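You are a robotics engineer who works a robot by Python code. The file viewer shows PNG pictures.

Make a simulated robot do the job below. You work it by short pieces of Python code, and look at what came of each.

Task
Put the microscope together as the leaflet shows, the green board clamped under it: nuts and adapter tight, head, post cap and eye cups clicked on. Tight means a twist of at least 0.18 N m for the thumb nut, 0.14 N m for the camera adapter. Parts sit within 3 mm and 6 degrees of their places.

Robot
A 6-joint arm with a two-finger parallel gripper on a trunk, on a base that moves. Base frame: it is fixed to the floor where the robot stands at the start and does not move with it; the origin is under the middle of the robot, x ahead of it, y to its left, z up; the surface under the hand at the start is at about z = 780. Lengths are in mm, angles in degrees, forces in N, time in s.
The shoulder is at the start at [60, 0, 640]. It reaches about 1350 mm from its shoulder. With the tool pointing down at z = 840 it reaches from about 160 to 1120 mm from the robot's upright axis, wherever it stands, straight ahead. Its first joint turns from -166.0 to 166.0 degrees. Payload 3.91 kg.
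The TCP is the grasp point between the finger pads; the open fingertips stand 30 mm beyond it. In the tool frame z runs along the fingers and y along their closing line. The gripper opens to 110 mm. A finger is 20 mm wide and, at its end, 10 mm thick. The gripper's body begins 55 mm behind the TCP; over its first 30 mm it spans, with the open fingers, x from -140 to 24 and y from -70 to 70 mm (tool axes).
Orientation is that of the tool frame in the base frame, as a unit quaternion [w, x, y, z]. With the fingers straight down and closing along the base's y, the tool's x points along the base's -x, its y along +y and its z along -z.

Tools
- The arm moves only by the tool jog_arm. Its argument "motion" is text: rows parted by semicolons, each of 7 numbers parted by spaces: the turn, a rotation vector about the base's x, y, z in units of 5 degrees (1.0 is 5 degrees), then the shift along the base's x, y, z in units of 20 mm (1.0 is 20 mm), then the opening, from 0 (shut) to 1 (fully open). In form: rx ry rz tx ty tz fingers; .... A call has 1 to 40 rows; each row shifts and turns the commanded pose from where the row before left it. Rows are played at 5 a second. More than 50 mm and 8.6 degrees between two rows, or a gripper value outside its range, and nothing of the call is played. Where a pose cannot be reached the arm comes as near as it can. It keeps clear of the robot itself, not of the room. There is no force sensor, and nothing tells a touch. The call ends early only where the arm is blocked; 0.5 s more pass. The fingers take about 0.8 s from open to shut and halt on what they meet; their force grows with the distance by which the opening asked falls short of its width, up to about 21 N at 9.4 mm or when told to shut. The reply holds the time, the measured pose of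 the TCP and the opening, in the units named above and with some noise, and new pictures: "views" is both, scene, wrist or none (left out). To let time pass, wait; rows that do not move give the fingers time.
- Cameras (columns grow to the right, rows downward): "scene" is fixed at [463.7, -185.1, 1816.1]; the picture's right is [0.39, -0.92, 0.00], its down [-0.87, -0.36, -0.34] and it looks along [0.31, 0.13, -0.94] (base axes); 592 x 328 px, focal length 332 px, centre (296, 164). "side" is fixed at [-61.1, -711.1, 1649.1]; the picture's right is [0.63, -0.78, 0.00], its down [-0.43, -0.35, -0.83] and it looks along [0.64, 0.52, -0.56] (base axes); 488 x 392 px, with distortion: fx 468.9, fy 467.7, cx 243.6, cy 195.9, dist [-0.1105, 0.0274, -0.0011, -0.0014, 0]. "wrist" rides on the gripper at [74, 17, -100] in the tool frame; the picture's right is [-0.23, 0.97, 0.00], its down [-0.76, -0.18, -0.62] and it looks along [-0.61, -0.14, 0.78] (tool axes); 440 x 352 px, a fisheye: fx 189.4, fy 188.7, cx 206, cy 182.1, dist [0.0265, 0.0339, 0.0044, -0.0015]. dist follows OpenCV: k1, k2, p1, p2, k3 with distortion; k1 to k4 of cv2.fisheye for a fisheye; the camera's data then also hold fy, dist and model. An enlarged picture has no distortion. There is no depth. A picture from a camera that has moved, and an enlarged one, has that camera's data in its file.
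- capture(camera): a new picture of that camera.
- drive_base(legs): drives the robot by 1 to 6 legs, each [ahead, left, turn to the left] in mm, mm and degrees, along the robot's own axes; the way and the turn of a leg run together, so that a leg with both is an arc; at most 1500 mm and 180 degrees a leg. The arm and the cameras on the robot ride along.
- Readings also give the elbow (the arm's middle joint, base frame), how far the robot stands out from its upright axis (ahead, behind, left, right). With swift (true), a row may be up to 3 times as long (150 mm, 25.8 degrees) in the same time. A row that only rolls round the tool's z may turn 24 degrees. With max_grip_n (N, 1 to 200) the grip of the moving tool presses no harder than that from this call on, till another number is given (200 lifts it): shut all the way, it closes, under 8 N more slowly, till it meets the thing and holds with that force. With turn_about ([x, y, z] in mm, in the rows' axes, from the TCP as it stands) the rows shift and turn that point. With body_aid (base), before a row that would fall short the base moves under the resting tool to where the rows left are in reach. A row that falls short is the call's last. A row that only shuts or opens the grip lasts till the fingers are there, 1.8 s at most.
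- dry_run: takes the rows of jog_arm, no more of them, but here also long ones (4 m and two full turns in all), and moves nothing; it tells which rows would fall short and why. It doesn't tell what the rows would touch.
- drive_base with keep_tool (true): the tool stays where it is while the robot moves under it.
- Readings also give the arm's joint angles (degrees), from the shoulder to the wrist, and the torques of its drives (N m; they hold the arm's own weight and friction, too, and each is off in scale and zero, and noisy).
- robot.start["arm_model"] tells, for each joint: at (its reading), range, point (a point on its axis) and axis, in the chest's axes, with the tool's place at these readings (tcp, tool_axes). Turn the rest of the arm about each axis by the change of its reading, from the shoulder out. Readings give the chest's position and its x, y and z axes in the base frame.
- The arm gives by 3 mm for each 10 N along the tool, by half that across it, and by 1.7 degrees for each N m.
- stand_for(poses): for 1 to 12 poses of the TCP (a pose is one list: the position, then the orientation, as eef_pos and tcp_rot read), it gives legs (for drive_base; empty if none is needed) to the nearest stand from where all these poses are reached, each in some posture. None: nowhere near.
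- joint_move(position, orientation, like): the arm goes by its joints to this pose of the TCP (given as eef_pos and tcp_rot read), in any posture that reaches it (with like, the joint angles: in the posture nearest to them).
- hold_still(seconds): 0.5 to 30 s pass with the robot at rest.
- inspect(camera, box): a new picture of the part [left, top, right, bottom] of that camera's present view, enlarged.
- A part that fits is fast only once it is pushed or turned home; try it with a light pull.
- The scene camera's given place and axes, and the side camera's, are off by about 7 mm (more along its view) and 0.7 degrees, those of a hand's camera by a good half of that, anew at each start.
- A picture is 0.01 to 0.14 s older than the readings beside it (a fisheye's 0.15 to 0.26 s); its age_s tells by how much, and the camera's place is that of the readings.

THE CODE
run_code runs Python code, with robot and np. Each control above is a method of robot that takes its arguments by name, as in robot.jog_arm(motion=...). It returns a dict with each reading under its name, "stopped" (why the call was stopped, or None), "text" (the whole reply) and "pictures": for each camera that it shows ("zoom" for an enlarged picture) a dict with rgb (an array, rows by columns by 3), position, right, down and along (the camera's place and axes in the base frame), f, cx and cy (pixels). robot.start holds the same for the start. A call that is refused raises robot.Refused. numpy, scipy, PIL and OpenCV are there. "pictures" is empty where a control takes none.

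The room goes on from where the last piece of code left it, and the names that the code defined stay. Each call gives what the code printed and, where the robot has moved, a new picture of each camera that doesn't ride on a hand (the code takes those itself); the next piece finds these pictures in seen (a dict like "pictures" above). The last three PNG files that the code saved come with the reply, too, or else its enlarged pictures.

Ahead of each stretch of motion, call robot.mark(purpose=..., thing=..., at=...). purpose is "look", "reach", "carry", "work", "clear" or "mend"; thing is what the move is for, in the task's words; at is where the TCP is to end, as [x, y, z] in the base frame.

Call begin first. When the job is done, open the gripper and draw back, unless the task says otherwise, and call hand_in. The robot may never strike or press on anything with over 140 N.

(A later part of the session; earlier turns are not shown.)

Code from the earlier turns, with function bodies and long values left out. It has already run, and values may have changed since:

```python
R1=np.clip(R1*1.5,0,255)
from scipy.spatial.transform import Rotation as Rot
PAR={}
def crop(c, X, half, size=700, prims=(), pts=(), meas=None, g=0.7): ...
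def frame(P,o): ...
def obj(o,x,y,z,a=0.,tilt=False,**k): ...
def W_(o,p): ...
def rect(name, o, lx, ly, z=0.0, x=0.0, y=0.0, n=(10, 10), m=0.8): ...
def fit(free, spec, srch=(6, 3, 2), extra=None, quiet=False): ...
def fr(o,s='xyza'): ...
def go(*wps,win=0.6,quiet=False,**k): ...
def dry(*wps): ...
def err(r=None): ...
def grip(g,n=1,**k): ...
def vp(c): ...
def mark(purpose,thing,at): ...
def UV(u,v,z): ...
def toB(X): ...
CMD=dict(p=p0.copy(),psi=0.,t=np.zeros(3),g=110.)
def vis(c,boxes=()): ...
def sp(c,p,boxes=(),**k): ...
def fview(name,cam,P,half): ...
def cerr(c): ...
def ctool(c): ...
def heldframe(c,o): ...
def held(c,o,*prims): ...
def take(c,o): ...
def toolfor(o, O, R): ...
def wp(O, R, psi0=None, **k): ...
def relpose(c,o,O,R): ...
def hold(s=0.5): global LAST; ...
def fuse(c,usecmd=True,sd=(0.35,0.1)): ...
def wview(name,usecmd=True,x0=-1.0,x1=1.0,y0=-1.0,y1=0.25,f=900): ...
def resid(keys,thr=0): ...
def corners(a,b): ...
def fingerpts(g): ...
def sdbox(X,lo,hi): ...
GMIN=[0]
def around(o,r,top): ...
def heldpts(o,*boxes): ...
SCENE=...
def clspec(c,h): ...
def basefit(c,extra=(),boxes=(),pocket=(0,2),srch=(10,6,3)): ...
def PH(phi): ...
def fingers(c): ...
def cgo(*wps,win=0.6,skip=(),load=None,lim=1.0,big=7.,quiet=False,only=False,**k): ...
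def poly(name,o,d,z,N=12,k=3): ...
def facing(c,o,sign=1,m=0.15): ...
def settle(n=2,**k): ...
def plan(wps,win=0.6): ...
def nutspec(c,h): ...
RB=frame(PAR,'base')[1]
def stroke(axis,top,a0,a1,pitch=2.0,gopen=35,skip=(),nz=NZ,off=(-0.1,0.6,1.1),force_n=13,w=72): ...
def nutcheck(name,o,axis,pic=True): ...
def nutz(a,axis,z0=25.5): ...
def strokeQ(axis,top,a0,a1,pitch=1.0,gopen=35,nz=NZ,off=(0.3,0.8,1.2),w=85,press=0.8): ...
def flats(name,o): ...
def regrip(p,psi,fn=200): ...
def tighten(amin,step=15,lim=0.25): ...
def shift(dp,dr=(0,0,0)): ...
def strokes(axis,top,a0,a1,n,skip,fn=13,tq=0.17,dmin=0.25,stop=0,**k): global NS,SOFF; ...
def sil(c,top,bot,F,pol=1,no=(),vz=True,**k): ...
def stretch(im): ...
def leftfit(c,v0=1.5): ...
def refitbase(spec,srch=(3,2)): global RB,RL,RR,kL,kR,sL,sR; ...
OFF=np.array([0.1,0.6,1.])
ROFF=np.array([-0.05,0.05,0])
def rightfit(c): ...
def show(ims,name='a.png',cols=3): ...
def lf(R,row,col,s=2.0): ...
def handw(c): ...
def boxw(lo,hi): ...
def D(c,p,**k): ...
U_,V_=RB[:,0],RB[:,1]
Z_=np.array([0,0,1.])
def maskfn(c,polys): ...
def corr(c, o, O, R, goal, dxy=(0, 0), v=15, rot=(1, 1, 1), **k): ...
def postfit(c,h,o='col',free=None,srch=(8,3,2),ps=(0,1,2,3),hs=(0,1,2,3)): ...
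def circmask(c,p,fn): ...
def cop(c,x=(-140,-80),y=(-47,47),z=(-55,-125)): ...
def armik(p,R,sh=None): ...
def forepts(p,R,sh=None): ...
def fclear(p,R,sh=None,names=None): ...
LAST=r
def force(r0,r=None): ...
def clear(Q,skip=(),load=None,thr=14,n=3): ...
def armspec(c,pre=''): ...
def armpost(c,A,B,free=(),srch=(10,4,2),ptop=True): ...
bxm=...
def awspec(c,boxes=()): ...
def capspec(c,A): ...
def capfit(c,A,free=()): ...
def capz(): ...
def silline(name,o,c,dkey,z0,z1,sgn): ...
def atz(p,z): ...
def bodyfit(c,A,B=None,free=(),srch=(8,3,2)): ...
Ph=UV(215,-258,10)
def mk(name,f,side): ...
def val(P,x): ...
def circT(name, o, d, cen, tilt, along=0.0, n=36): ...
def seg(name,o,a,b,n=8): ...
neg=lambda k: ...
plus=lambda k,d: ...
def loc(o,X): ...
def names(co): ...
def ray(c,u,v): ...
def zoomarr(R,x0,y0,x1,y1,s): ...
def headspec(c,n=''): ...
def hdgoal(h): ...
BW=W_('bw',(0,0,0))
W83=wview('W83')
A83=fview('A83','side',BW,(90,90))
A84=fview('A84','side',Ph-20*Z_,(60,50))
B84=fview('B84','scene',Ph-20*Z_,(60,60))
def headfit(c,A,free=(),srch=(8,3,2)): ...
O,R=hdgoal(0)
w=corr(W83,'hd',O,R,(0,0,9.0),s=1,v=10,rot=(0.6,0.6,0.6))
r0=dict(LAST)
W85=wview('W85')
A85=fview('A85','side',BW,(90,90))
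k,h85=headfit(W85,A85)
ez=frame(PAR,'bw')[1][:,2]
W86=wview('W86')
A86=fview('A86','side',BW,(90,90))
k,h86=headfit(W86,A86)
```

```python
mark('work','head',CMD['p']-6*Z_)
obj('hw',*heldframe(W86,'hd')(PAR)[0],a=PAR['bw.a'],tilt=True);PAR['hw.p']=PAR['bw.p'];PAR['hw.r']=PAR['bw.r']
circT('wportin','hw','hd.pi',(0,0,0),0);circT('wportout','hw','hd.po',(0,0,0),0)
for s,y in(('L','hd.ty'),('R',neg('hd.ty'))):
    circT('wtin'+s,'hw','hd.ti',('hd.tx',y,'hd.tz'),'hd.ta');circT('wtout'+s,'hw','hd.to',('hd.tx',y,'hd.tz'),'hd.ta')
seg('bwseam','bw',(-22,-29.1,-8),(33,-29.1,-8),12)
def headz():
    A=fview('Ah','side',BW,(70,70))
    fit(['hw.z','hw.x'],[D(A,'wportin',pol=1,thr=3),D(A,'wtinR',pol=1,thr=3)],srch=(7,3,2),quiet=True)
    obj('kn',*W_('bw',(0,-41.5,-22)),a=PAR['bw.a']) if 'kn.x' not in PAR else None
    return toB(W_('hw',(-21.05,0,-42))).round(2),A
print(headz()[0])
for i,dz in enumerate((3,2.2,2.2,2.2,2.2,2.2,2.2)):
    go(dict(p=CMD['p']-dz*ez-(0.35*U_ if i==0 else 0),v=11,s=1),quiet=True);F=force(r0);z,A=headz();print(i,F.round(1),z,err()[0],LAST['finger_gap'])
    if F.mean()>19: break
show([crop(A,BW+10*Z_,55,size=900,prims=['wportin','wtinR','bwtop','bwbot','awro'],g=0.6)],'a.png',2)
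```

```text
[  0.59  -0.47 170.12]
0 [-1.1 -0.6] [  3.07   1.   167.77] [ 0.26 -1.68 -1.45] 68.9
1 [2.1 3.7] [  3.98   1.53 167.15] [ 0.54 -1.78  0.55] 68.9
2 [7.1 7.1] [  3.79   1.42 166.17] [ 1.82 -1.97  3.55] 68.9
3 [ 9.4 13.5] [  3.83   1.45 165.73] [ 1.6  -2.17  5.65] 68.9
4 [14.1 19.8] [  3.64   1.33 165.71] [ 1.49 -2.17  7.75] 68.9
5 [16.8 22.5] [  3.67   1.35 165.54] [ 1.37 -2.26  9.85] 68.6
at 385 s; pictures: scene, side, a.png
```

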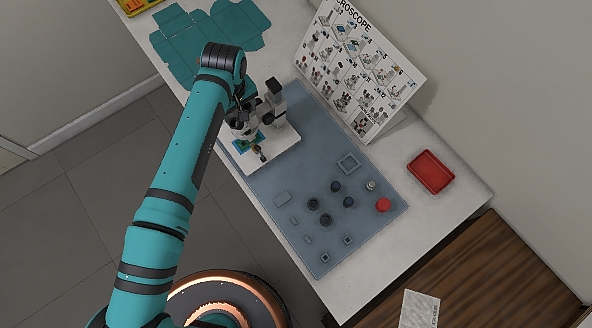

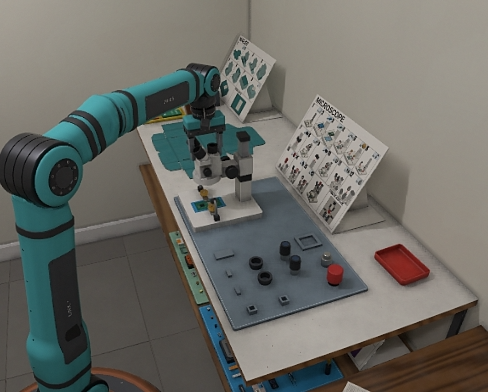

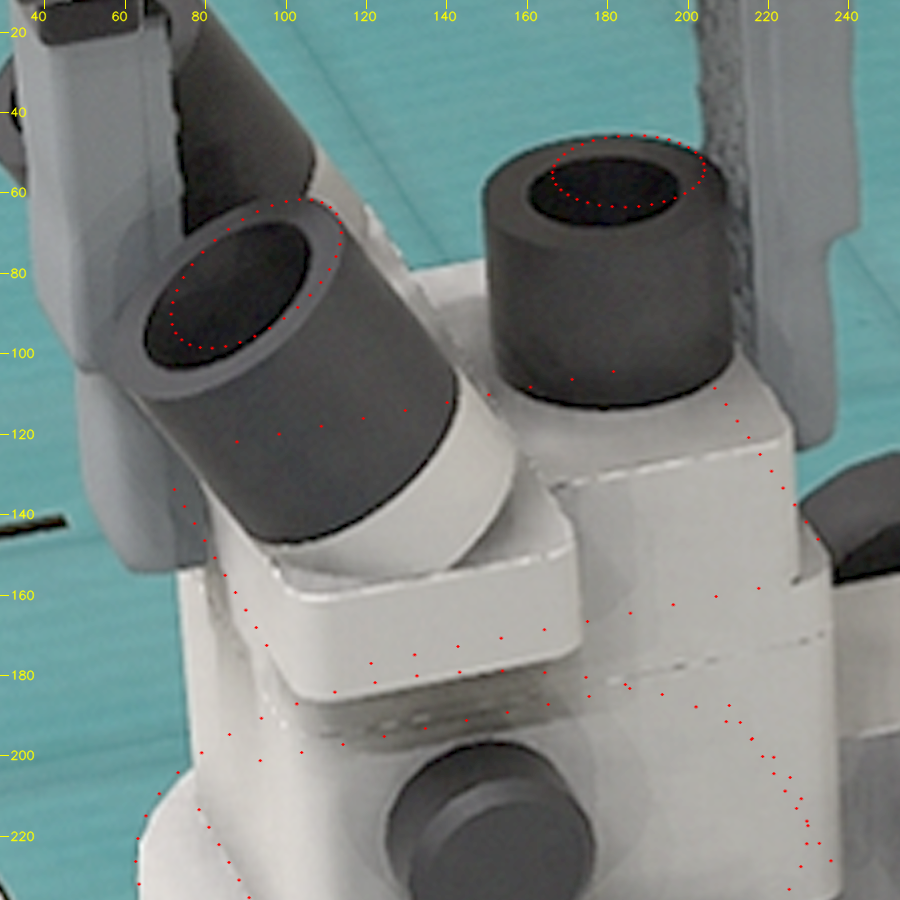

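```python
def sethw(h):
    O,R=hdgoal(h);PAR['hw.x'],PAR['hw.y'],PAR['hw.z']=O
circT('zknob','bw',21.5,(0,0,0),0) 
def knobf(P):
    O,R=frame(P,'bk');th=np.linspace(0,2*np.pi,32,endpoint=False);r=P['bk.d']/2
    return O+np.c_[r*np.cos(th),0*th,r*np.sin(th)]@R.T,np.c_[-np.sin(th),0*th,np.cos(th)]@R.T
obj('bk',*W_('bw',(0,-30,-24)),a=PAR['bw.a']);PAR['bk.d']=26.;mk('zknob',knobf,((np.linspace(0,2*np.pi,32,endpoint=False)+np.pi/4)//(np.pi/2)).astype(int)%4)
def zz(A):
    fit(['hw.z','hw.x'],[D(A,'wportin',pol=1,thr=3),D(A,'wtinR',pol=1,thr=3)],srch=(3,2,2),quiet=True)
    fit(['bk.z','bk.x','bk.d'],[D(A,'zknob',sides=[0,1,2],thr=8)],srch=(5,2,2),quiet=True)
    return toB(W_('hw',(-21.05,0,-42))).round(2),toB(W_('bk',(0,0,0))).round(2)
print('before',);sethw(5.1);print(zz(A86))
sethw(-0.5);print('pressed',zz(A));Apress=A
go(dict(p=CMD['p']+13.8*ez,v=15,s=1));hold(0.5);print(force(r0))
A87=fview('A87','side',BW,(70,70));sethw(2.5);PAR['bk.z']+=2.5;print('lifted',zz(A87))
show([crop(Apress,BW-5*Z_,60,size=900,g=0.6),crop(A87,BW-5*Z_,60,size=900,prims=['wportin','wtinR','zknob'],g=0.6)],'a.png',2)
```

```text
before
(array([  0.69,  -0.05, 169.91]), array([ -9.06, -35.85, 143.68]))
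pressed (array([ -0.32,  -0.66, 164.37]), array([ -8.91, -35.77, 142.99]))
t=386.5 pos=[808.7, 123.3, 1011.6] psi=59.4 err=[ 0.68 -2.59 -1.75] rot=[ 0.31  0.03 -0.17] gap=68.8 tq=[-0.86, -37.31, -0.8, -23.37, 0.25, 0.15, 0.02] j=[-11.3, 4.8, 0.0, 90.8, -0.4, 84.1, -47.9]
[-7.1  -5.11]
lifted (array([ -0.51,  -0.77, 167.48]), array([ -9.42, -36.07, 146.16]))
at 387 s; pictures: scene, side, a.png
```

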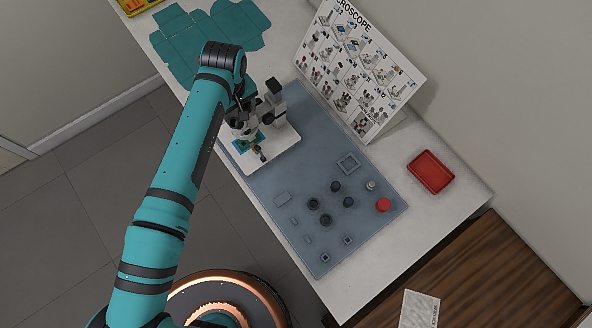

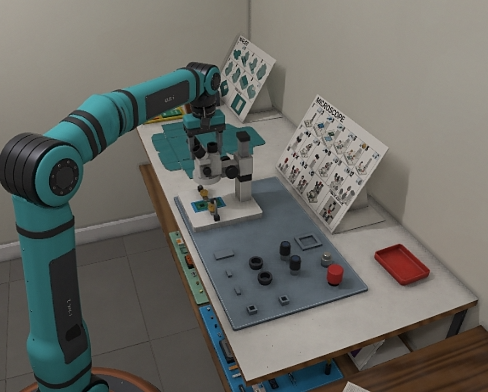

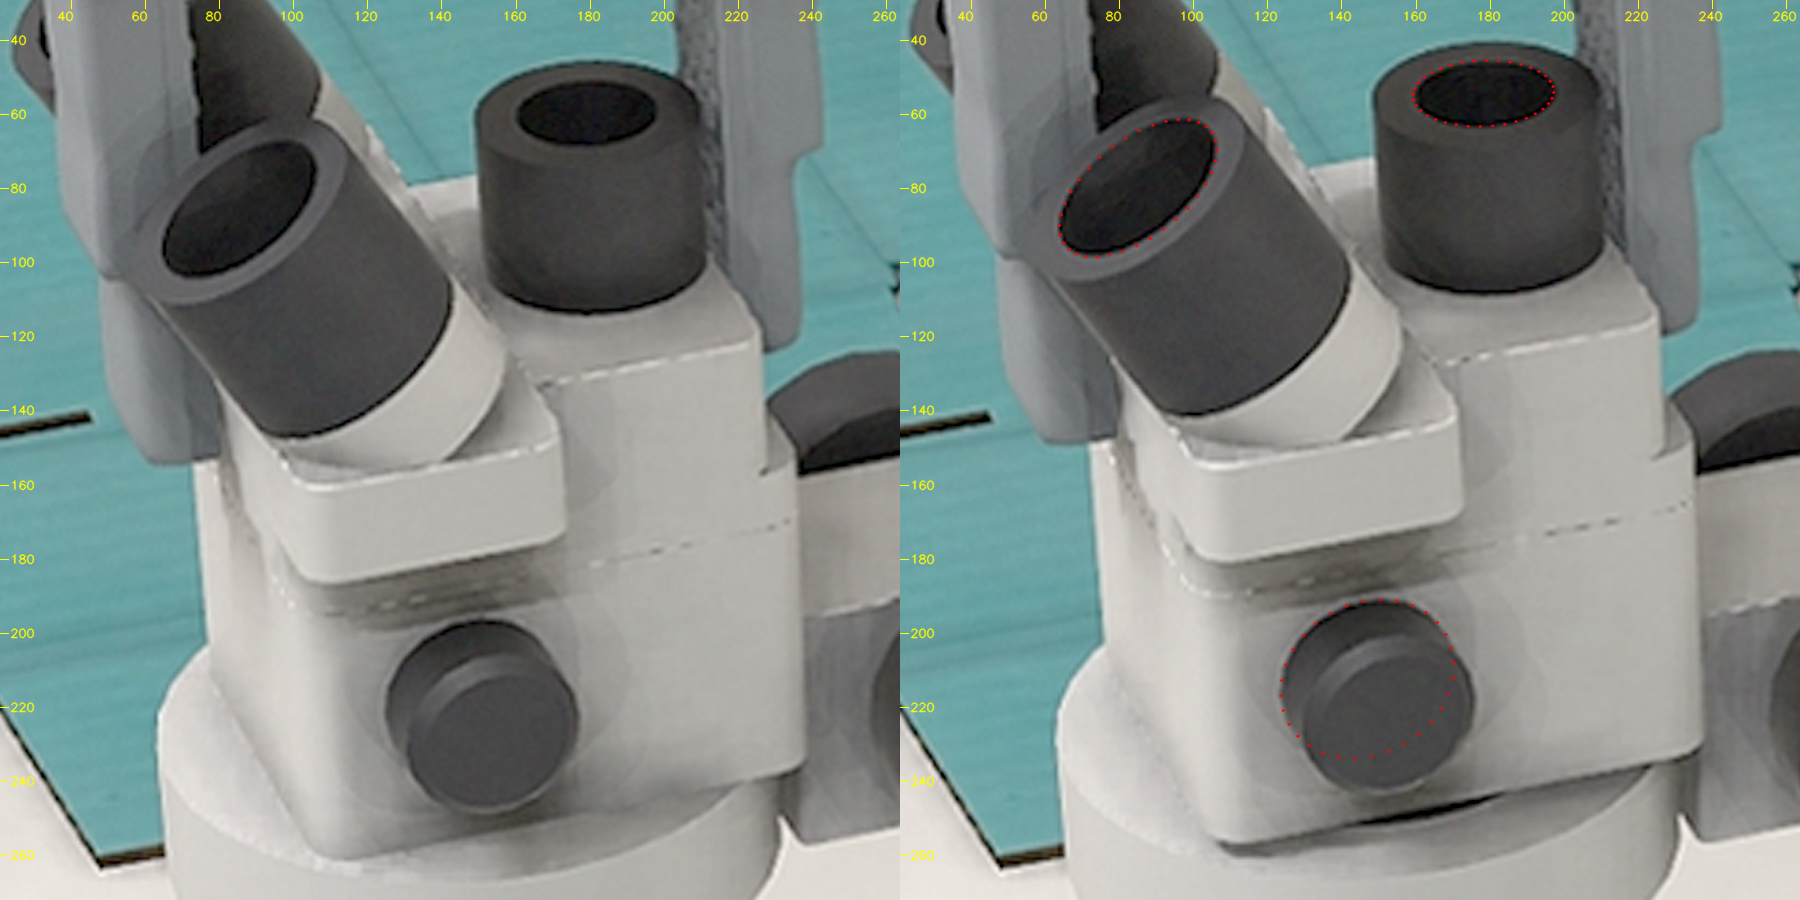

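```python
go(dict(p=CMD['p']-4.6*ez,v=12,s=1));print(force(r0))
A88=fview('A88','side',BW,(70,70));sethw(-0.3);PAR['bk.z']-=2.8;print(zz(A88))
Pa=UV(220,-358,5);Pr=UV(207,-429,8)
A89=fview('A89','side',(Pa+Pr)/2,(75,75));B89=fview('B89','scene',(Pa+Pr)/2,(85,85))
show([crop(A89,Pa,30,size=630,g=0.7),crop(B89,Pa,30,size=630),crop(A89,Pr,38,size=630,g=0.5),crop(B89,Pr,38,size=630,g=0.5),zoomarr(R1,1660,515,1770,595,5),zoomarr(R1,1570,660,1690,810,4)],'a.png',3)
```

```text
t=388.1 pos=[807.9, 124.3, 1008.6] psi=59.4 err=[-0.16 -1.58 -0.15] rot=[ 0.31  0.03 -0.17] gap=68.8 tq=[-0.39, -34.77, -1.24, -21.69, -0.01, -0.11, -0.07] j=[-11.2, 4.8, 0.0, 91.1, -0.5, 83.7, -48.0]
[-1.53 -2.27]
(array([ -0.05,  -0.5 , 164.72]), array([ -8.93, -35.78, 143.38]))
at 388 s; pictures: scene, side, a.png
```

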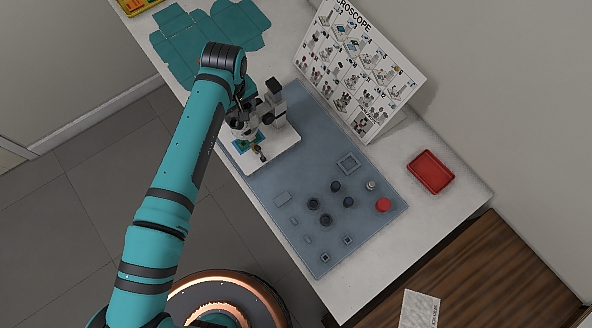

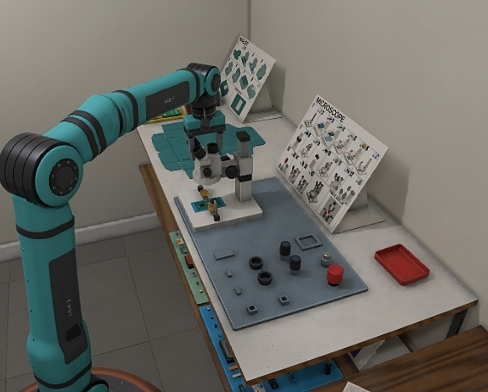

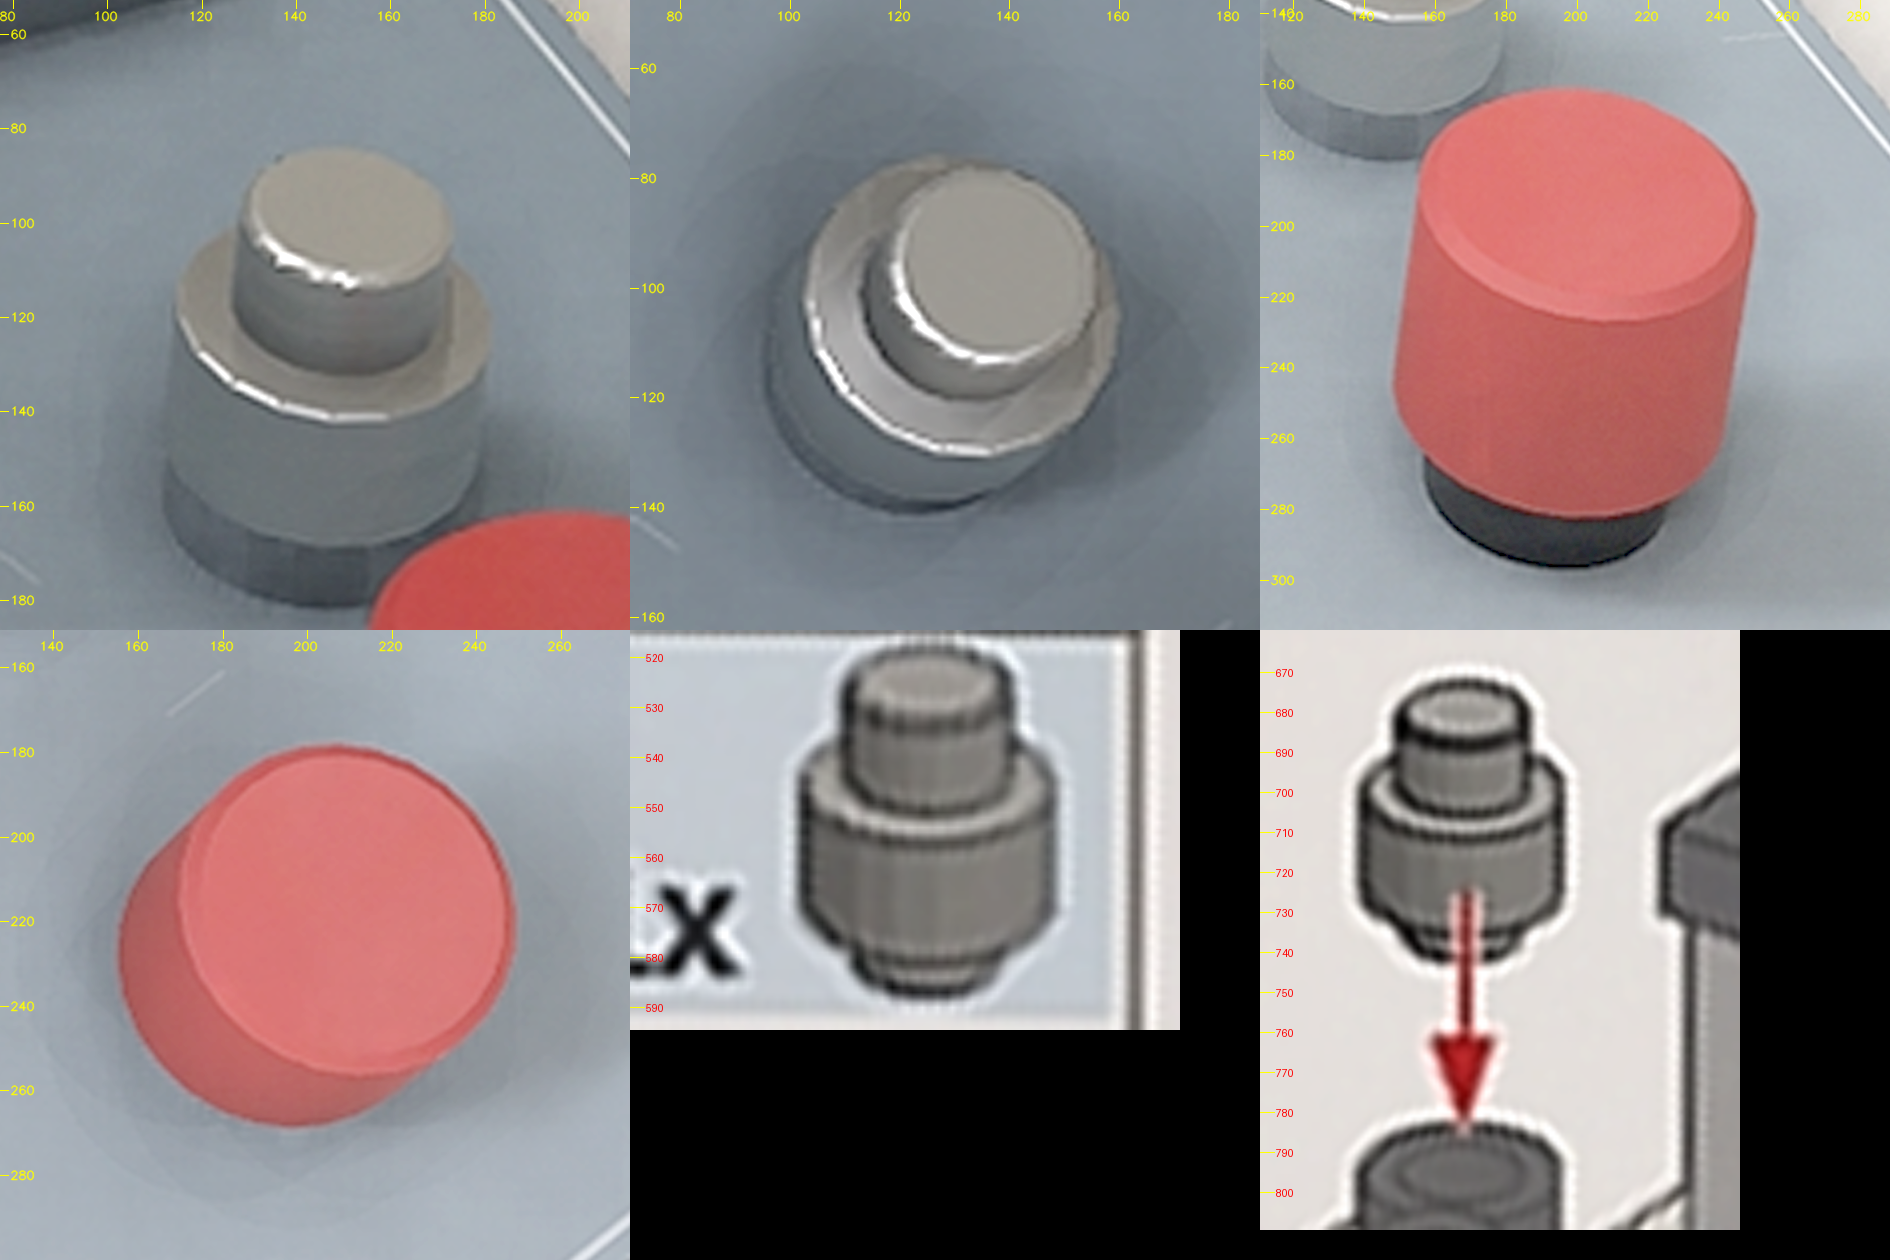

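```python
obj('ad',*UV(222.5,-358.3,-12.5),a=PAR['base.a']);PAR.update({'ad.d':30.,'ad.h':15.5,'ad.bd':20.,'ad.bh':27.,'ad.hz':-7.8})
circT('adbot','ad','ad.d',(0,0,0),0,n=48);circT('adsh','ad','ad.d',(0,0,'ad.h'),0,n=48);circT('adboss0','ad','ad.bd',(0,0,plus('ad.h',0.5)),0,n=40);circT('adboss','ad','ad.bd',(0,0,'ad.bh'),0,n=40);circT('adhold','ad','ad.d',(0,0,'ad.hz'),0,n=48)
adp=['adbot','adsh','adboss0','adboss','adhold']
def arc(c,o,near=True,lim=0.25,z=0,boxes=()):
    O,R=frame(PAR,o);d=R.T@(np.array(c['position'])-O);d=d[:2]/np.linalg.norm(d[:2]);vv=vis(c,boxes) if boxes else None
    def kp(X):
        L=(X-O)@R;L=L[:,:2]-L[:,:2].mean(0)*0;s=(L@d)/np.linalg.norm(L,axis=1)
        m=(s>lim) if near else (s<-lim)
        return m&vv(X) if vv else m
    return kp
obj('rc',*UV(207,-429.4,-20.3),a=PAR['base.a']);PAR.update({'rc.d':40.,'rc.h':46.5,'rc.h0':12.,'rc.nd':30.,'rc.h1':48.,'rc.td':37.})
circT('rctop','rc','rc.d',(0,0,'rc.h'),0,n=48);circT('rctop2','rc','rc.td',(0,0,'rc.h1'),0,n=48);circT('rcbot','rc','rc.d',(0,0,'rc.h0'),0,n=48);circT('rcneck','rc','rc.nd',(0,0,0),0,n=48)
rcp=['rctop','rctop2','rcbot','rcneck']
redbox=[('rc',(-21,-21,10),(21,21,49))]
S=[D(A89,'adbot',keep=arc(A89,'ad',boxes=redbox),pol=-1,thr=2),D(A89,'adhold',keep=arc(A89,'ad',boxes=redbox),pol=1,thr=2),D(A89,'adboss',keep=arc(A89,'ad',False,0.1),pol=-1,thr=2),D(A89,'adboss0',keep=arc(A89,'ad'),pol=1,thr=2),
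   D(B89,'adhold',keep=arc(B89,'ad'),pol=1,thr=2),D(B89,'adboss0',keep=arc(B89,'ad'),pol=1,thr=2),D(B89,'adsh',keep=arc(B89,'ad',lim=-0.3),pol=-1,thr=2),D(A89,'adsh',keep=arc(A89,'ad',lim=-0.2),pol=-1,thr=2)]
k=fit(fr('ad','xyz')+['ad.d','ad.h','ad.bd','ad.bh','ad.hz'],S,srch=(4,2,2));print(toB(W_('ad',(0,0,0))))
show([crop(A89,Pa,30,size=630,prims=adp,meas=k),crop(B89,Pa,30,size=630,prims=adp,meas=k),crop(A89,Pr,38,size=630,g=0.5,prims=rcp),crop(B89,Pr,38,size=630,g=0.5,prims=rcp)],'a.png',2)
```

```text
ad.x=816.82(0.11)  ad.y=-295.96(0.05)  ad.z=795.49(0.18)  ad.d=29.51(0.14)  ad.h=15.89(0.18)  ad.bd=19.09(0.19)  ad.bh=28.50(0.25)  ad.hz=-7.39(0.27)
   res A89/adbot:12:0.08 A89/adhold:9:0.75 A89/adboss:19:0.22 A89/adboss0:17:0.45 B89/adhold:20:0.55 B89/adboss0:18:0.28 B89/adsh:29:0.08 A89/adsh:24:0.23
[ 222.01 -358.17  -11.49]
at 388 s; pictures: a.png
```

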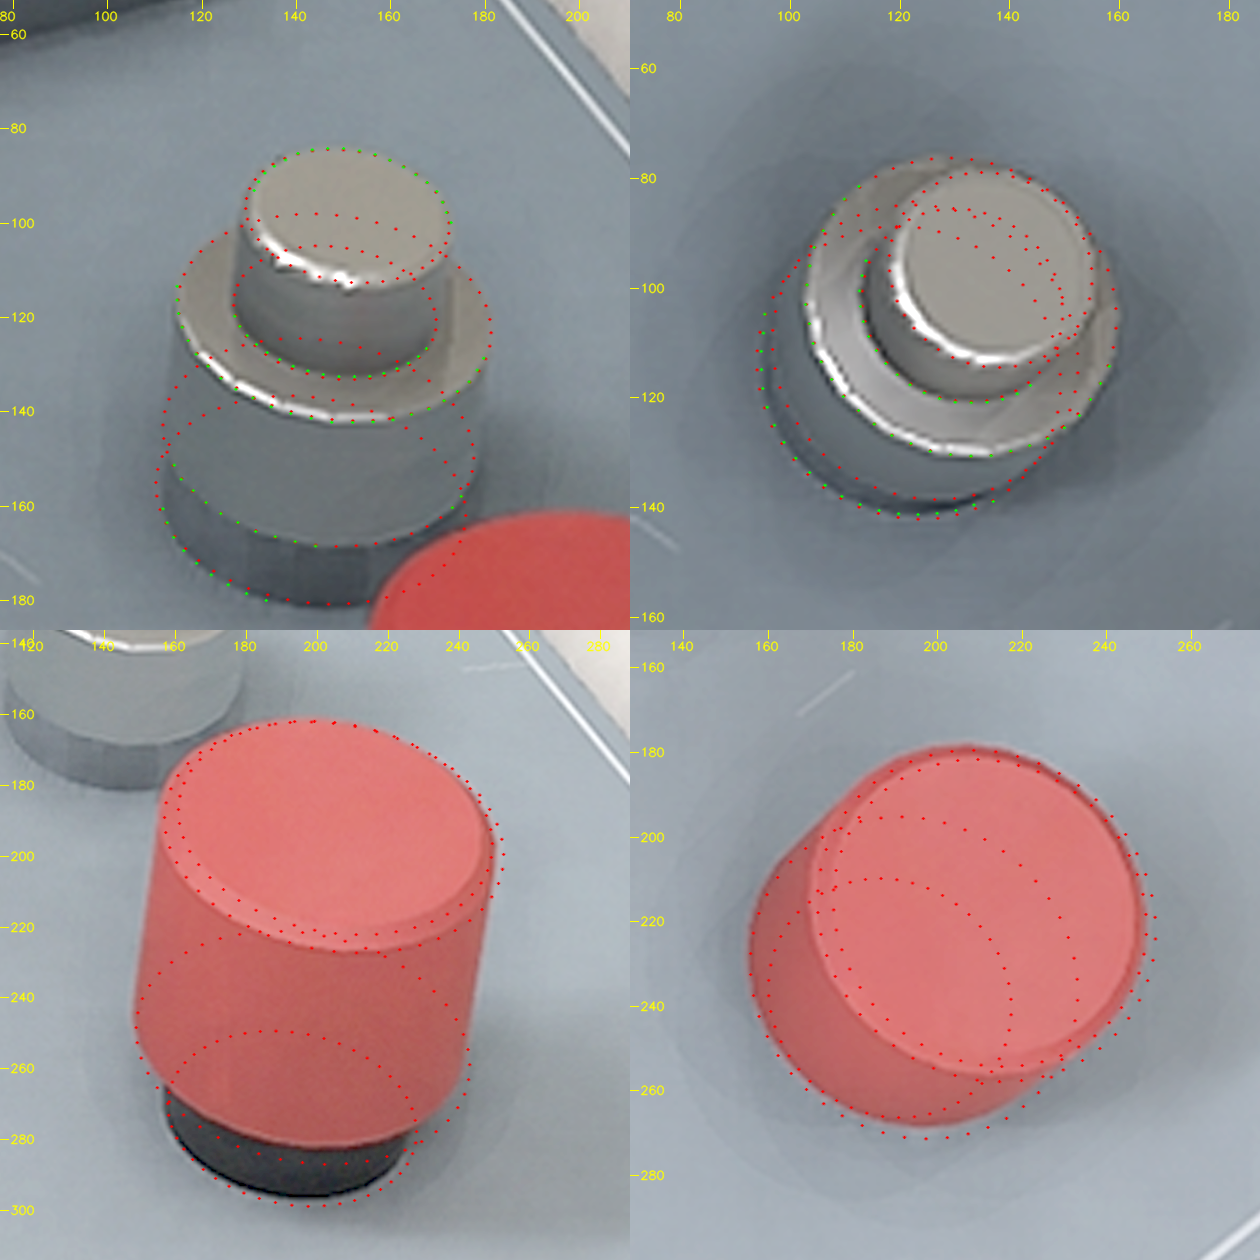

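```python
GMIN[0]=0
def addhead():
    o=toB(W_('hw',(0,0,0)))
    for n,(lo,hi) in dict(hdB=((-54,-29,-42),(15,29,-22)),hdP=((-54,-48,-35),(-18,48,-20)),hdO=((-15,-15,-22),(15,15,0)),hdL=((-69,15,-22),(-26,47,20.5)),hdR=((-69,-47,-22),(-26,-15,20.5))).items(): SCENE[n]=(list(o+lo),list(o+hi))
addhead()
SCENE['adap']=([207,-373.2,-20],[237,-343.2,17.5])
Oad=W_('ad',(0,0,0));Gad=Oad+[0,0,3.2+30.9];p0=CMD['p'].copy()
OFF[:]=[0.0,-1.8,-0.3]
pa=[dict(g=84,T=0.4),dict(p=p0+[0,0,66],v=90)]
pb=[dict(p=UV(70,-130,255),g=50,v=190),dict(p=Gad+[0,0,95]-OFF,psi=59.5,t=-ROFF,g=46,v=200),dict(p=Gad+[0,0,35]-OFF,v=130),dict(p=Gad-OFF,v=55,s=1)]
CMD['g']=69.;Q=cgo(*pa,*pb,only=True,skip=['hdB','hdP','hdO']);CMD['g']=0.
mark('clear','head',pa[-1]['p']);go(*pa)
A90=fview('A90','side',BW+20*Z_,(90,90))
mark('reach','camera adapter',Gad);cgo(*pb,big=8,lim=3)
hold(0.5);W90=wview('W90');B90=fview('B90','scene',BW+20*Z_,(110,110))
whp=['wportin','wportout','wtinL','wtinR','wtoutL','wtoutR']
k=fit(fr('hw'),[D(B90,p,pol=1,thr=2) for p in('wportin','wtinL','wtinR')]+[D(A90,p,pol=1,thr=3) for p in('wportin','wtinR','wtinL')],srch=(3,2,2));print(toB(W_('hw',(0,0,0))),toB(W_('hw',(-21.05,0,-42))))
show([crop(W90,Oad+10*Z_,32,size=630,prims=adp),crop(B90,BW+30*Z_,60,size=630,prims=whp,meas=k),crop(A90,BW+30*Z_,60,size=630,prims=whp,meas=k)],'a.png',3)
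```

```text
clearance (26 rows): fingers-hdR -0.0@6.7, fingers-hdL 2.4@2.7, fingers-adap 7.1@25.3, fingers-body 8.6@0.3
forearm (136.9, 'hdR')
t=390.4 pos=[807.8, 124.0, 1075.4] psi=59.4 err=[-0.26 -1.88  0.65] rot=[ 0.26  0.13 -0.17] gap=83.3 tq=[-1.35, -32.06, -1.49, -18.35, 0.3, 0.18, -0.06] j=[-11.3, 5.1, 0.0, 83.7, -0.5, 90.8, -47.9]
clearance (21 rows): fingers-hdR 5.7@3.3, fingers-adap 7.1@20.3, fingers-hdL 12.5@0.3
forearm (171.4, 'ep1')
t=395.7 pos=[816.6, -295.5, 830.7] psi=59.5 err=[-0.22 -1.34  0.81] rot=[ 0.11 -0.1  -0.27] gap=46.5 tq=[-0.79, -39.45, -1.43, -16.69, 0.32, 0.24, -0.03] j=[24.6, 13.6, 0.0, 99.0, 0.1, 67.3, -83.9]
hw.x=824.61(0.07)  hw.y=113.95(0.08)  hw.z=1013.81(0.08)  hw.a=-30.98(0.06)
   res B90/wportin:32:0.08 B90/wtinL:31:0.16 B90/wtinR:31:0.23 A90/wportin:36:0.20 A90/wtinR:36:0.08 A90/wtinL:29:0.24
[ 20.59  -1.08 206.83] [ -0.13  -0.8  164.67]
at 396 s; pictures: scene, side, a.png
```

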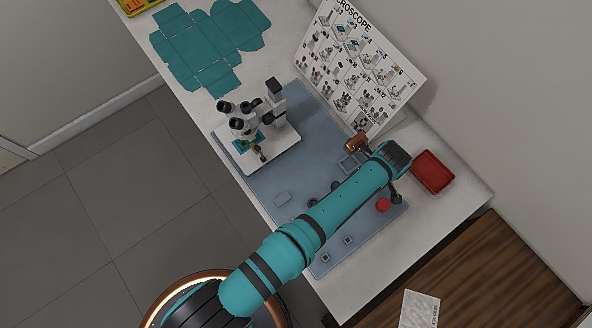

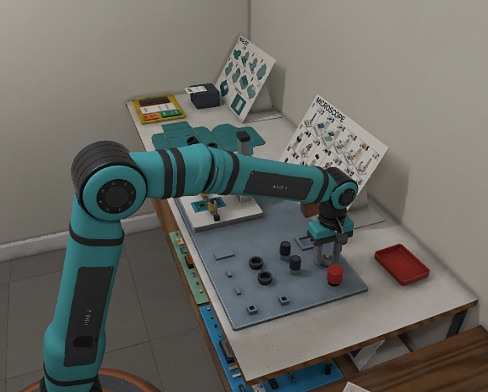

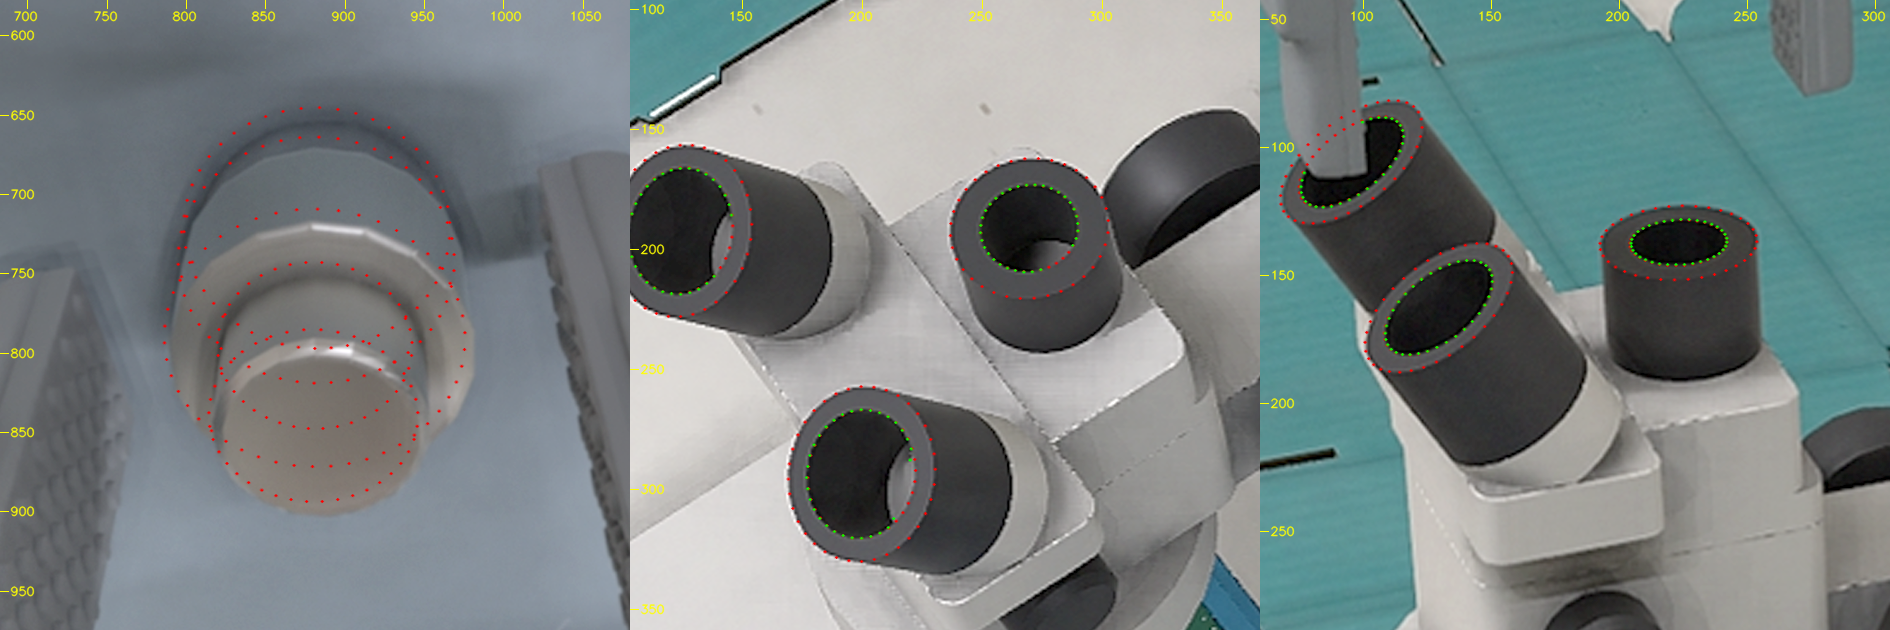

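```python
addhead()
fuse(W90,usecmd=False,sd=(1.,0.12))
circT('adtop','ad','ad.bd',(0,0,'ad.bh'),0,n=40)
Sf=S
Sw=[D(W90,'adbot',keep=arc(W90,'ad',lim=0.2),pol=-1,thr=2),D(W90,'adtop',keep=arc(W90,'ad',False,0.2),pol=-1,thr=1),D(W90,'adboss0',keep=arc(W90,'ad'),pol=1,thr=2),D(W90,'adsh',keep=arc(W90,'ad',lim=-0.1),pol=-1,thr=2)]
k=fit(vp(W90),Sw,srch=(12,4,2),quiet=True)
k=fit(vp(W90)+fr('ad','xyz')+['ad.d','ad.h','ad.bd','ad.bh'],Sw+[s for s in Sf if s[1]!='adhold'],srch=(3,2,2));print(cerr(W90),toB(W_('ad',(0,0,0))))
take(W90,'ad');print({k_:round(v,2) for k_,v in PAR.items() if k_.startswith('adH.')})
show([crop(W90,Oad+10*Z_,26,size=800,prims=adp,meas=k),crop(A89,Pa,26,size=800,prims=adp,meas=k)],'a.png',3)
```

```text
W90_0=-0.10(0.30)  W90_1=-0.35(0.30)  W90_2=-1.48(0.39)  W90_3=-0.01(0.10)  W90_4=-0.03(0.10)  W90_5=-0.00(0.12)  ad.x=816.75(0.11)  ad.y=-295.97(0.06)  ad.z=795.55(0.15)  ad.d=29.69(0.11)  ad.h=16.16(0.12)  ad.bd=19.34(0.16)  ad.bh=28.41(0.19)
   res W90/adbot:21:0.27 W90/adtop:6:0.45 W90/adsh:20:0.48 A89/adbot:12:0.20 A89/adboss:19:0.19 A89/adboss0:17:0.25 B89/adboss0:18:0.13 B89/adsh:29:0.11 A89/adsh:23:0.38
(array([ 0.01, -1.71, -0.87]), array([ 0.13, -0.05, -0.19])) [ 221.95 -358.22  -11.43]
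{'adH.x': -0.18, 'adH.y': 0.03, 'adH.z': -33.47, 'adH.a': -89.78, 'adH.p': np.float64(0.01), 'adH.r': np.float64(-0.09)}
at 396 s; pictures: a.png
```

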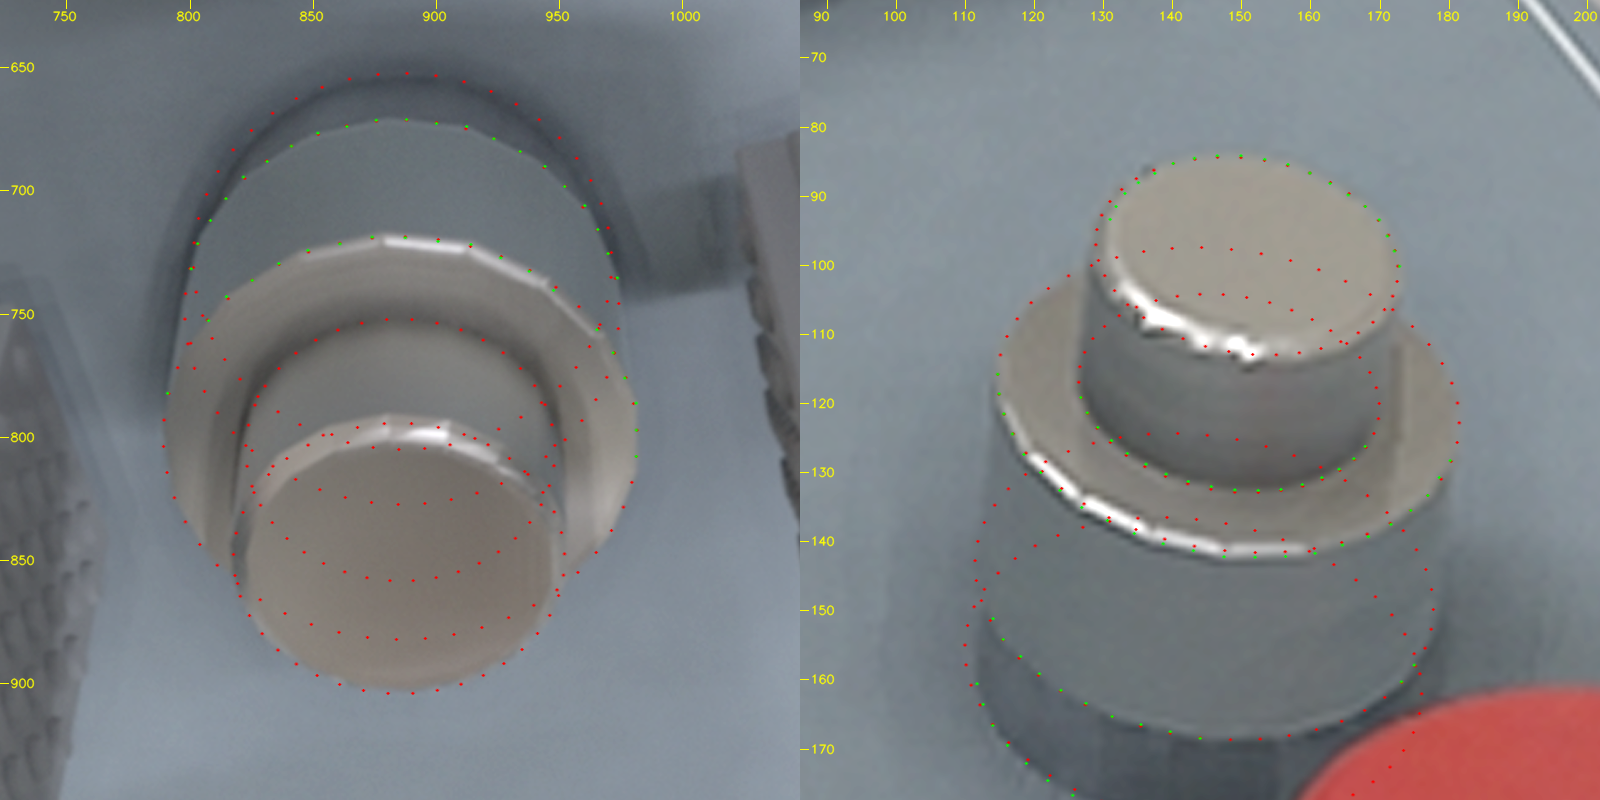

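```python
grip(0,2);GMIN[0]=29.5;PAR['adH.y']=0.
SCENE.pop('adap');SCENE['adHolder']=([207,-373.2,-20],[237,-343.2,-11.5])
ldd=heldpts('ad',([-15,-15,0],[15,15,16]),([-9,-9,-9],[9,9,0]))
def Rz(a): return Rot.from_euler('z',a,degrees=True).as_matrix()
def portgoal(h,psi):
    O,R=frame(PAR,'hw');return O+R[:,2]*h,R@Rz(psi+PAR['adH.a']-PAR['hw.a'])
OFF[:]=[0.1,-1.1,-0.1];ROFF[:]=[0.15,0.05,0.]
w=wp(*toolfor('ad',*portgoal(13,176)),psi0=176);print(w,toB(w['p']))
p0=CMD['p'].copy();zc=w['p'][2]+24
path=[dict(p=p0+[0,0,22],v=50),dict(p=p0+[0,0,95]+10*V_,v=150),dict(p=atz(UV(90,-170,0),zc),psi=118,v=190,w=42),dict(w,p=atz(w['p'],zc),v=140,w=42),dict(w,v=35,s=1)]
mark('carry','camera adapter',w['p']-[0,0,8])
dry(*path)
cgo(*path,load=ldd,big=10,lim=3,skip=['adHolder','mat'])
hold(0.7);r0=dict(LAST)
PO=W_('hw',(0,0,0))
W91=wview('W91');A91=fview('A91','side',PO,(70,70));B91=fview('B91','scene',PO,(70,70))
circT('adstub','ad',18,(0,0,-8),0,n=32)
h91=held(W91,'ad','adbot','adsh','adtop','adstub')
show([crop(W91,PO,70,size=950,prims=h91+whp,g=0.6),crop(A91,PO+10*Z_,35,size=950,prims=h91+whp,g=0.6)],'a.png',2)
```

```text
t=396.9 pos=[816.7, -295.6, 830.4] psi=59.5 err=[-0.12 -1.44  0.51] rot=[ 0.21 -0.04 -0.12] gap=28.9 tq=[0.48, -38.7, -1.17, -16.25, 0.24, 0.26, -0.1] j=[24.6, 13.6, 0.0, 98.9, 0.2, 67.3, -84.0]
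{'p': array([ 824.01,  115.14, 1060.38]), 'psi': np.float64(176.0009722350789), 't': array([-0.24, -0.42,  0.  ])} [ 19.47  -0.36 253.4 ]
every row is in reach
clearance (26 rows): fingers-hdL 5.1@24.7, load-hdO 5.5@26.0, load-hdL 9.1@25.7
forearm (172.9, 'ep1')
t=403.1 pos=[824.1, 113.0, 1060.4] psi=176.0 err=[ 0.09 -2.14  0.02] rot=[0.24 0.42 0.1 ] gap=28.9 tq=[-0.3, -33.35, -1.54, -17.48, 0.27, 0.24, -0.06] j=[-10.0, 6.3, 0.0, 83.9, -0.1, 89.6, -166.1]
at 404 s; pictures: scene, side, a.png
```

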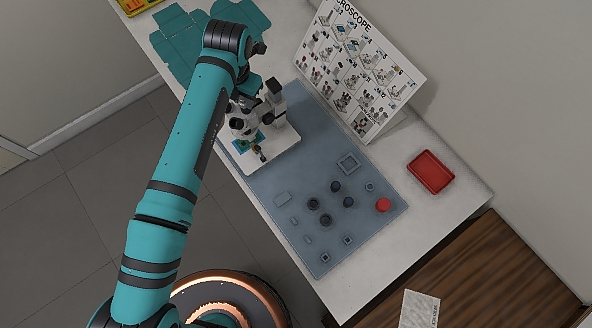

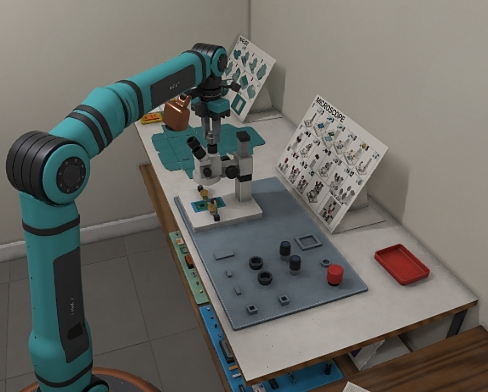

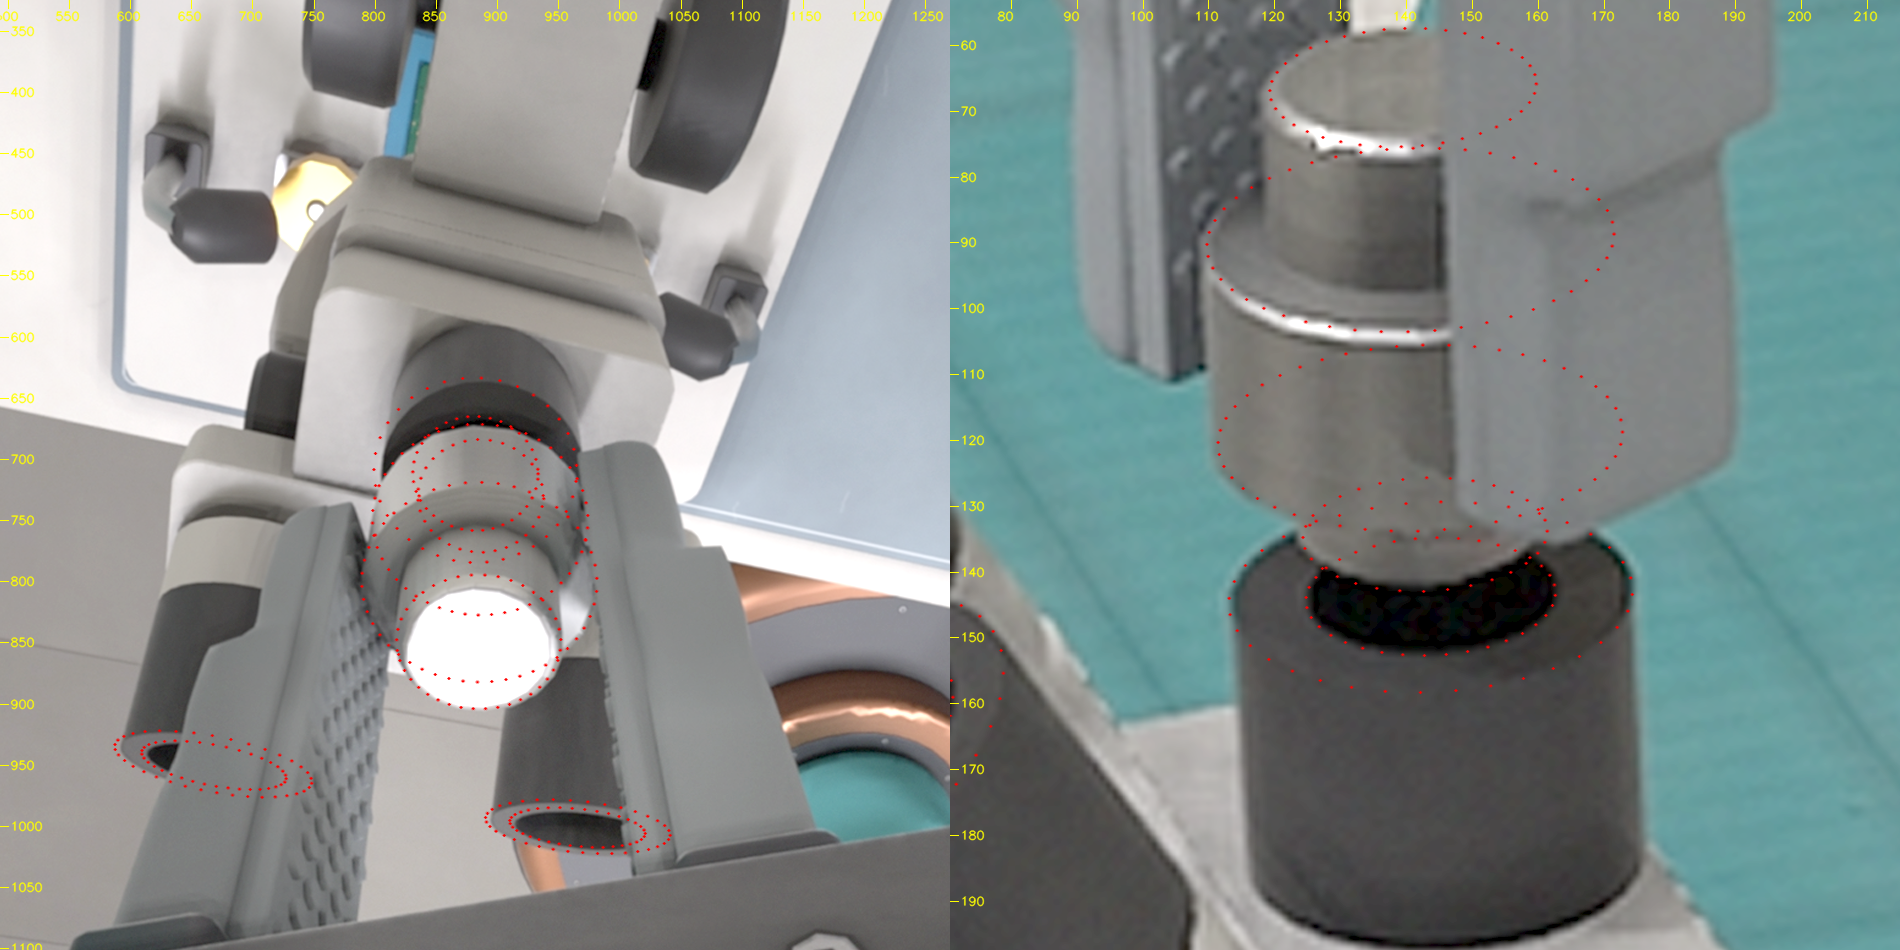

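```python
circT('wportbase','hw','hd.po',(0,0,-22.2),0,n=48);circT('wportout','hw','hd.po',(0,0,0),0,n=48)
PAR['ad.sl']=-7.3;PAR['ad.sd']=18.;circT('adstub','ad','ad.sd',(0,0,'ad.sl'),0,n=40);PAR['ad.td']=17.6;circT('adtop','ad','ad.td',(0,0,plus('ad.bh',0.6)),0,n=40)
def arcw(c,O,near=True,lim=0.25,boxes=(),fing=True,cv=None):
    O=np.array(O);d=(np.array(c['position'])-O)[:2];d/=np.linalg.norm(d);vv=vis(c,boxes) if fing else None
    def kp(X):
        L=(X-X.mean(0)*0-O)[:,:2];s=(L@d)/np.linalg.norm(L,axis=1);m=(s>lim) if near else (s<-lim)
        return m&vv(X) if vv else m
    return kp
def fingmask(A,c):
    # hides what the near finger covers in a fixed view
    p,R=ctool(c);g=c['gap']/2;C=np.array(A['position'])
    def kp(X):
        ok=np.ones(len(X),bool)
        for t in np.arange(0.5,70,1.):
            d=(C-X)/np.linalg.norm(C-X,axis=1)[:,None];L=(X+d*t-p)@R
            ok&=~((abs(L[:,0])<11.5)&(abs(L[:,1])>g-0.5)&(abs(L[:,1])<g+19)&(L[:,2]<32))
        return ok
    return kp
def both(*fs): return lambda X: np.logical_and.reduce([f(X) for f in fs])
def adfit(c,A,free=(),srch=(6,3,2),stub=True,rim=True):
    fuse(c,usecmd=False,sd=(1.,0.12));h=held(c,'ad','adbot','adsh','adtop','adstub');n=c['name']+':'
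    O=heldframe(c,'ad')(PAR)[0];PO=W_('hw',(0,0,0));fm=fingmask(A,c)
    S=[D(c,n+'adbot',keep=arcw(c,O,lim=0.3,fing=False),pol=-1,thr=4),D(c,n+'adtop',pol=-1,thr=5),
       D(c,'wportbase',keep=arcw(c,PO,lim=0.3,fing=False),pol=1,thr=4),sp(c,'wtinL',pol=1,thr=3),sp(c,'wtinR',pol=1,thr=3),
       sp(c,'baseout',bxm+[('base',(-52,-52,119),(42,52,240))],thr=2.),
       D(A,n+'adsh',keep=both(arcw(A,O,lim=0.2,fing=False),fm),pol=-1,thr=4)]
    if rim: S+=[D(c,'wportout',keep=arcw(c,PO,lim=0.4,fing=False),pol=1,thr=2)]
    if stub: S+=[D(A,n+'adstub',keep=both(arcw(A,O,lim=0.15,fing=False),fm),pol=-1,thr=4)]
    k=fit(vp(c)+list(free),S,srch=srch,quiet=True);resid(k)
    print(cerr(c),relpose(c,'ad',*frame(PAR,'hw')));return k,h
k,h91=adfit(W91,A91,free=['adH.x','adH.y','adH.z','ad.sl','ad.td']);print({k_:round(v,2) for k_,v in PAR.items() if k_.startswith('ad')})
show([crop(W91,PO,45,size=950,prims=h91+whp+['wportbase'],g=0.6,meas=k),crop(A91,PO+10*Z_,30,size=950,prims=h91+whp,g=0.6,meas=k)],'a.png',2)
```

```text
A91/W91:adsh:11:0.11 A91/W91:adstub:13:0.21 W91/W91:adbot:17:0.23 W91/W91:adtop:40:0.31 W91/baseout:13:0.40 W91/wportbase:7:0.70 W91/wportout:8:1.12 W91/wtinR:21:0.45
(array([-0.69, -1.1 , -1.28]), array([-0.31,  0.79, -0.02])) (array([-0.81, -0.76, 12.6 ]), array([ -0.08,   1.04, 117.19]))
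{'ad.x': 816.75, 'ad.y': -295.97, 'ad.z': 795.55, 'ad.a': -30.51, 'ad.d': 29.69, 'ad.h': 16.16, 'ad.bd': 19.34, 'ad.bh': 28.41, 'ad.hz': -7.39, 'adH.x': -0.32, 'adH.y': -0.04, 'adH.z': -32.71, 'adH.a': -89.78, 'adH.p': np.float64(0.01), 'adH.r': np.float64(-0.09), 'ad.sl': -6.27, 'ad.sd': 18.0, 'ad.td': 16.61}
at 404 s; pictures: a.png
```

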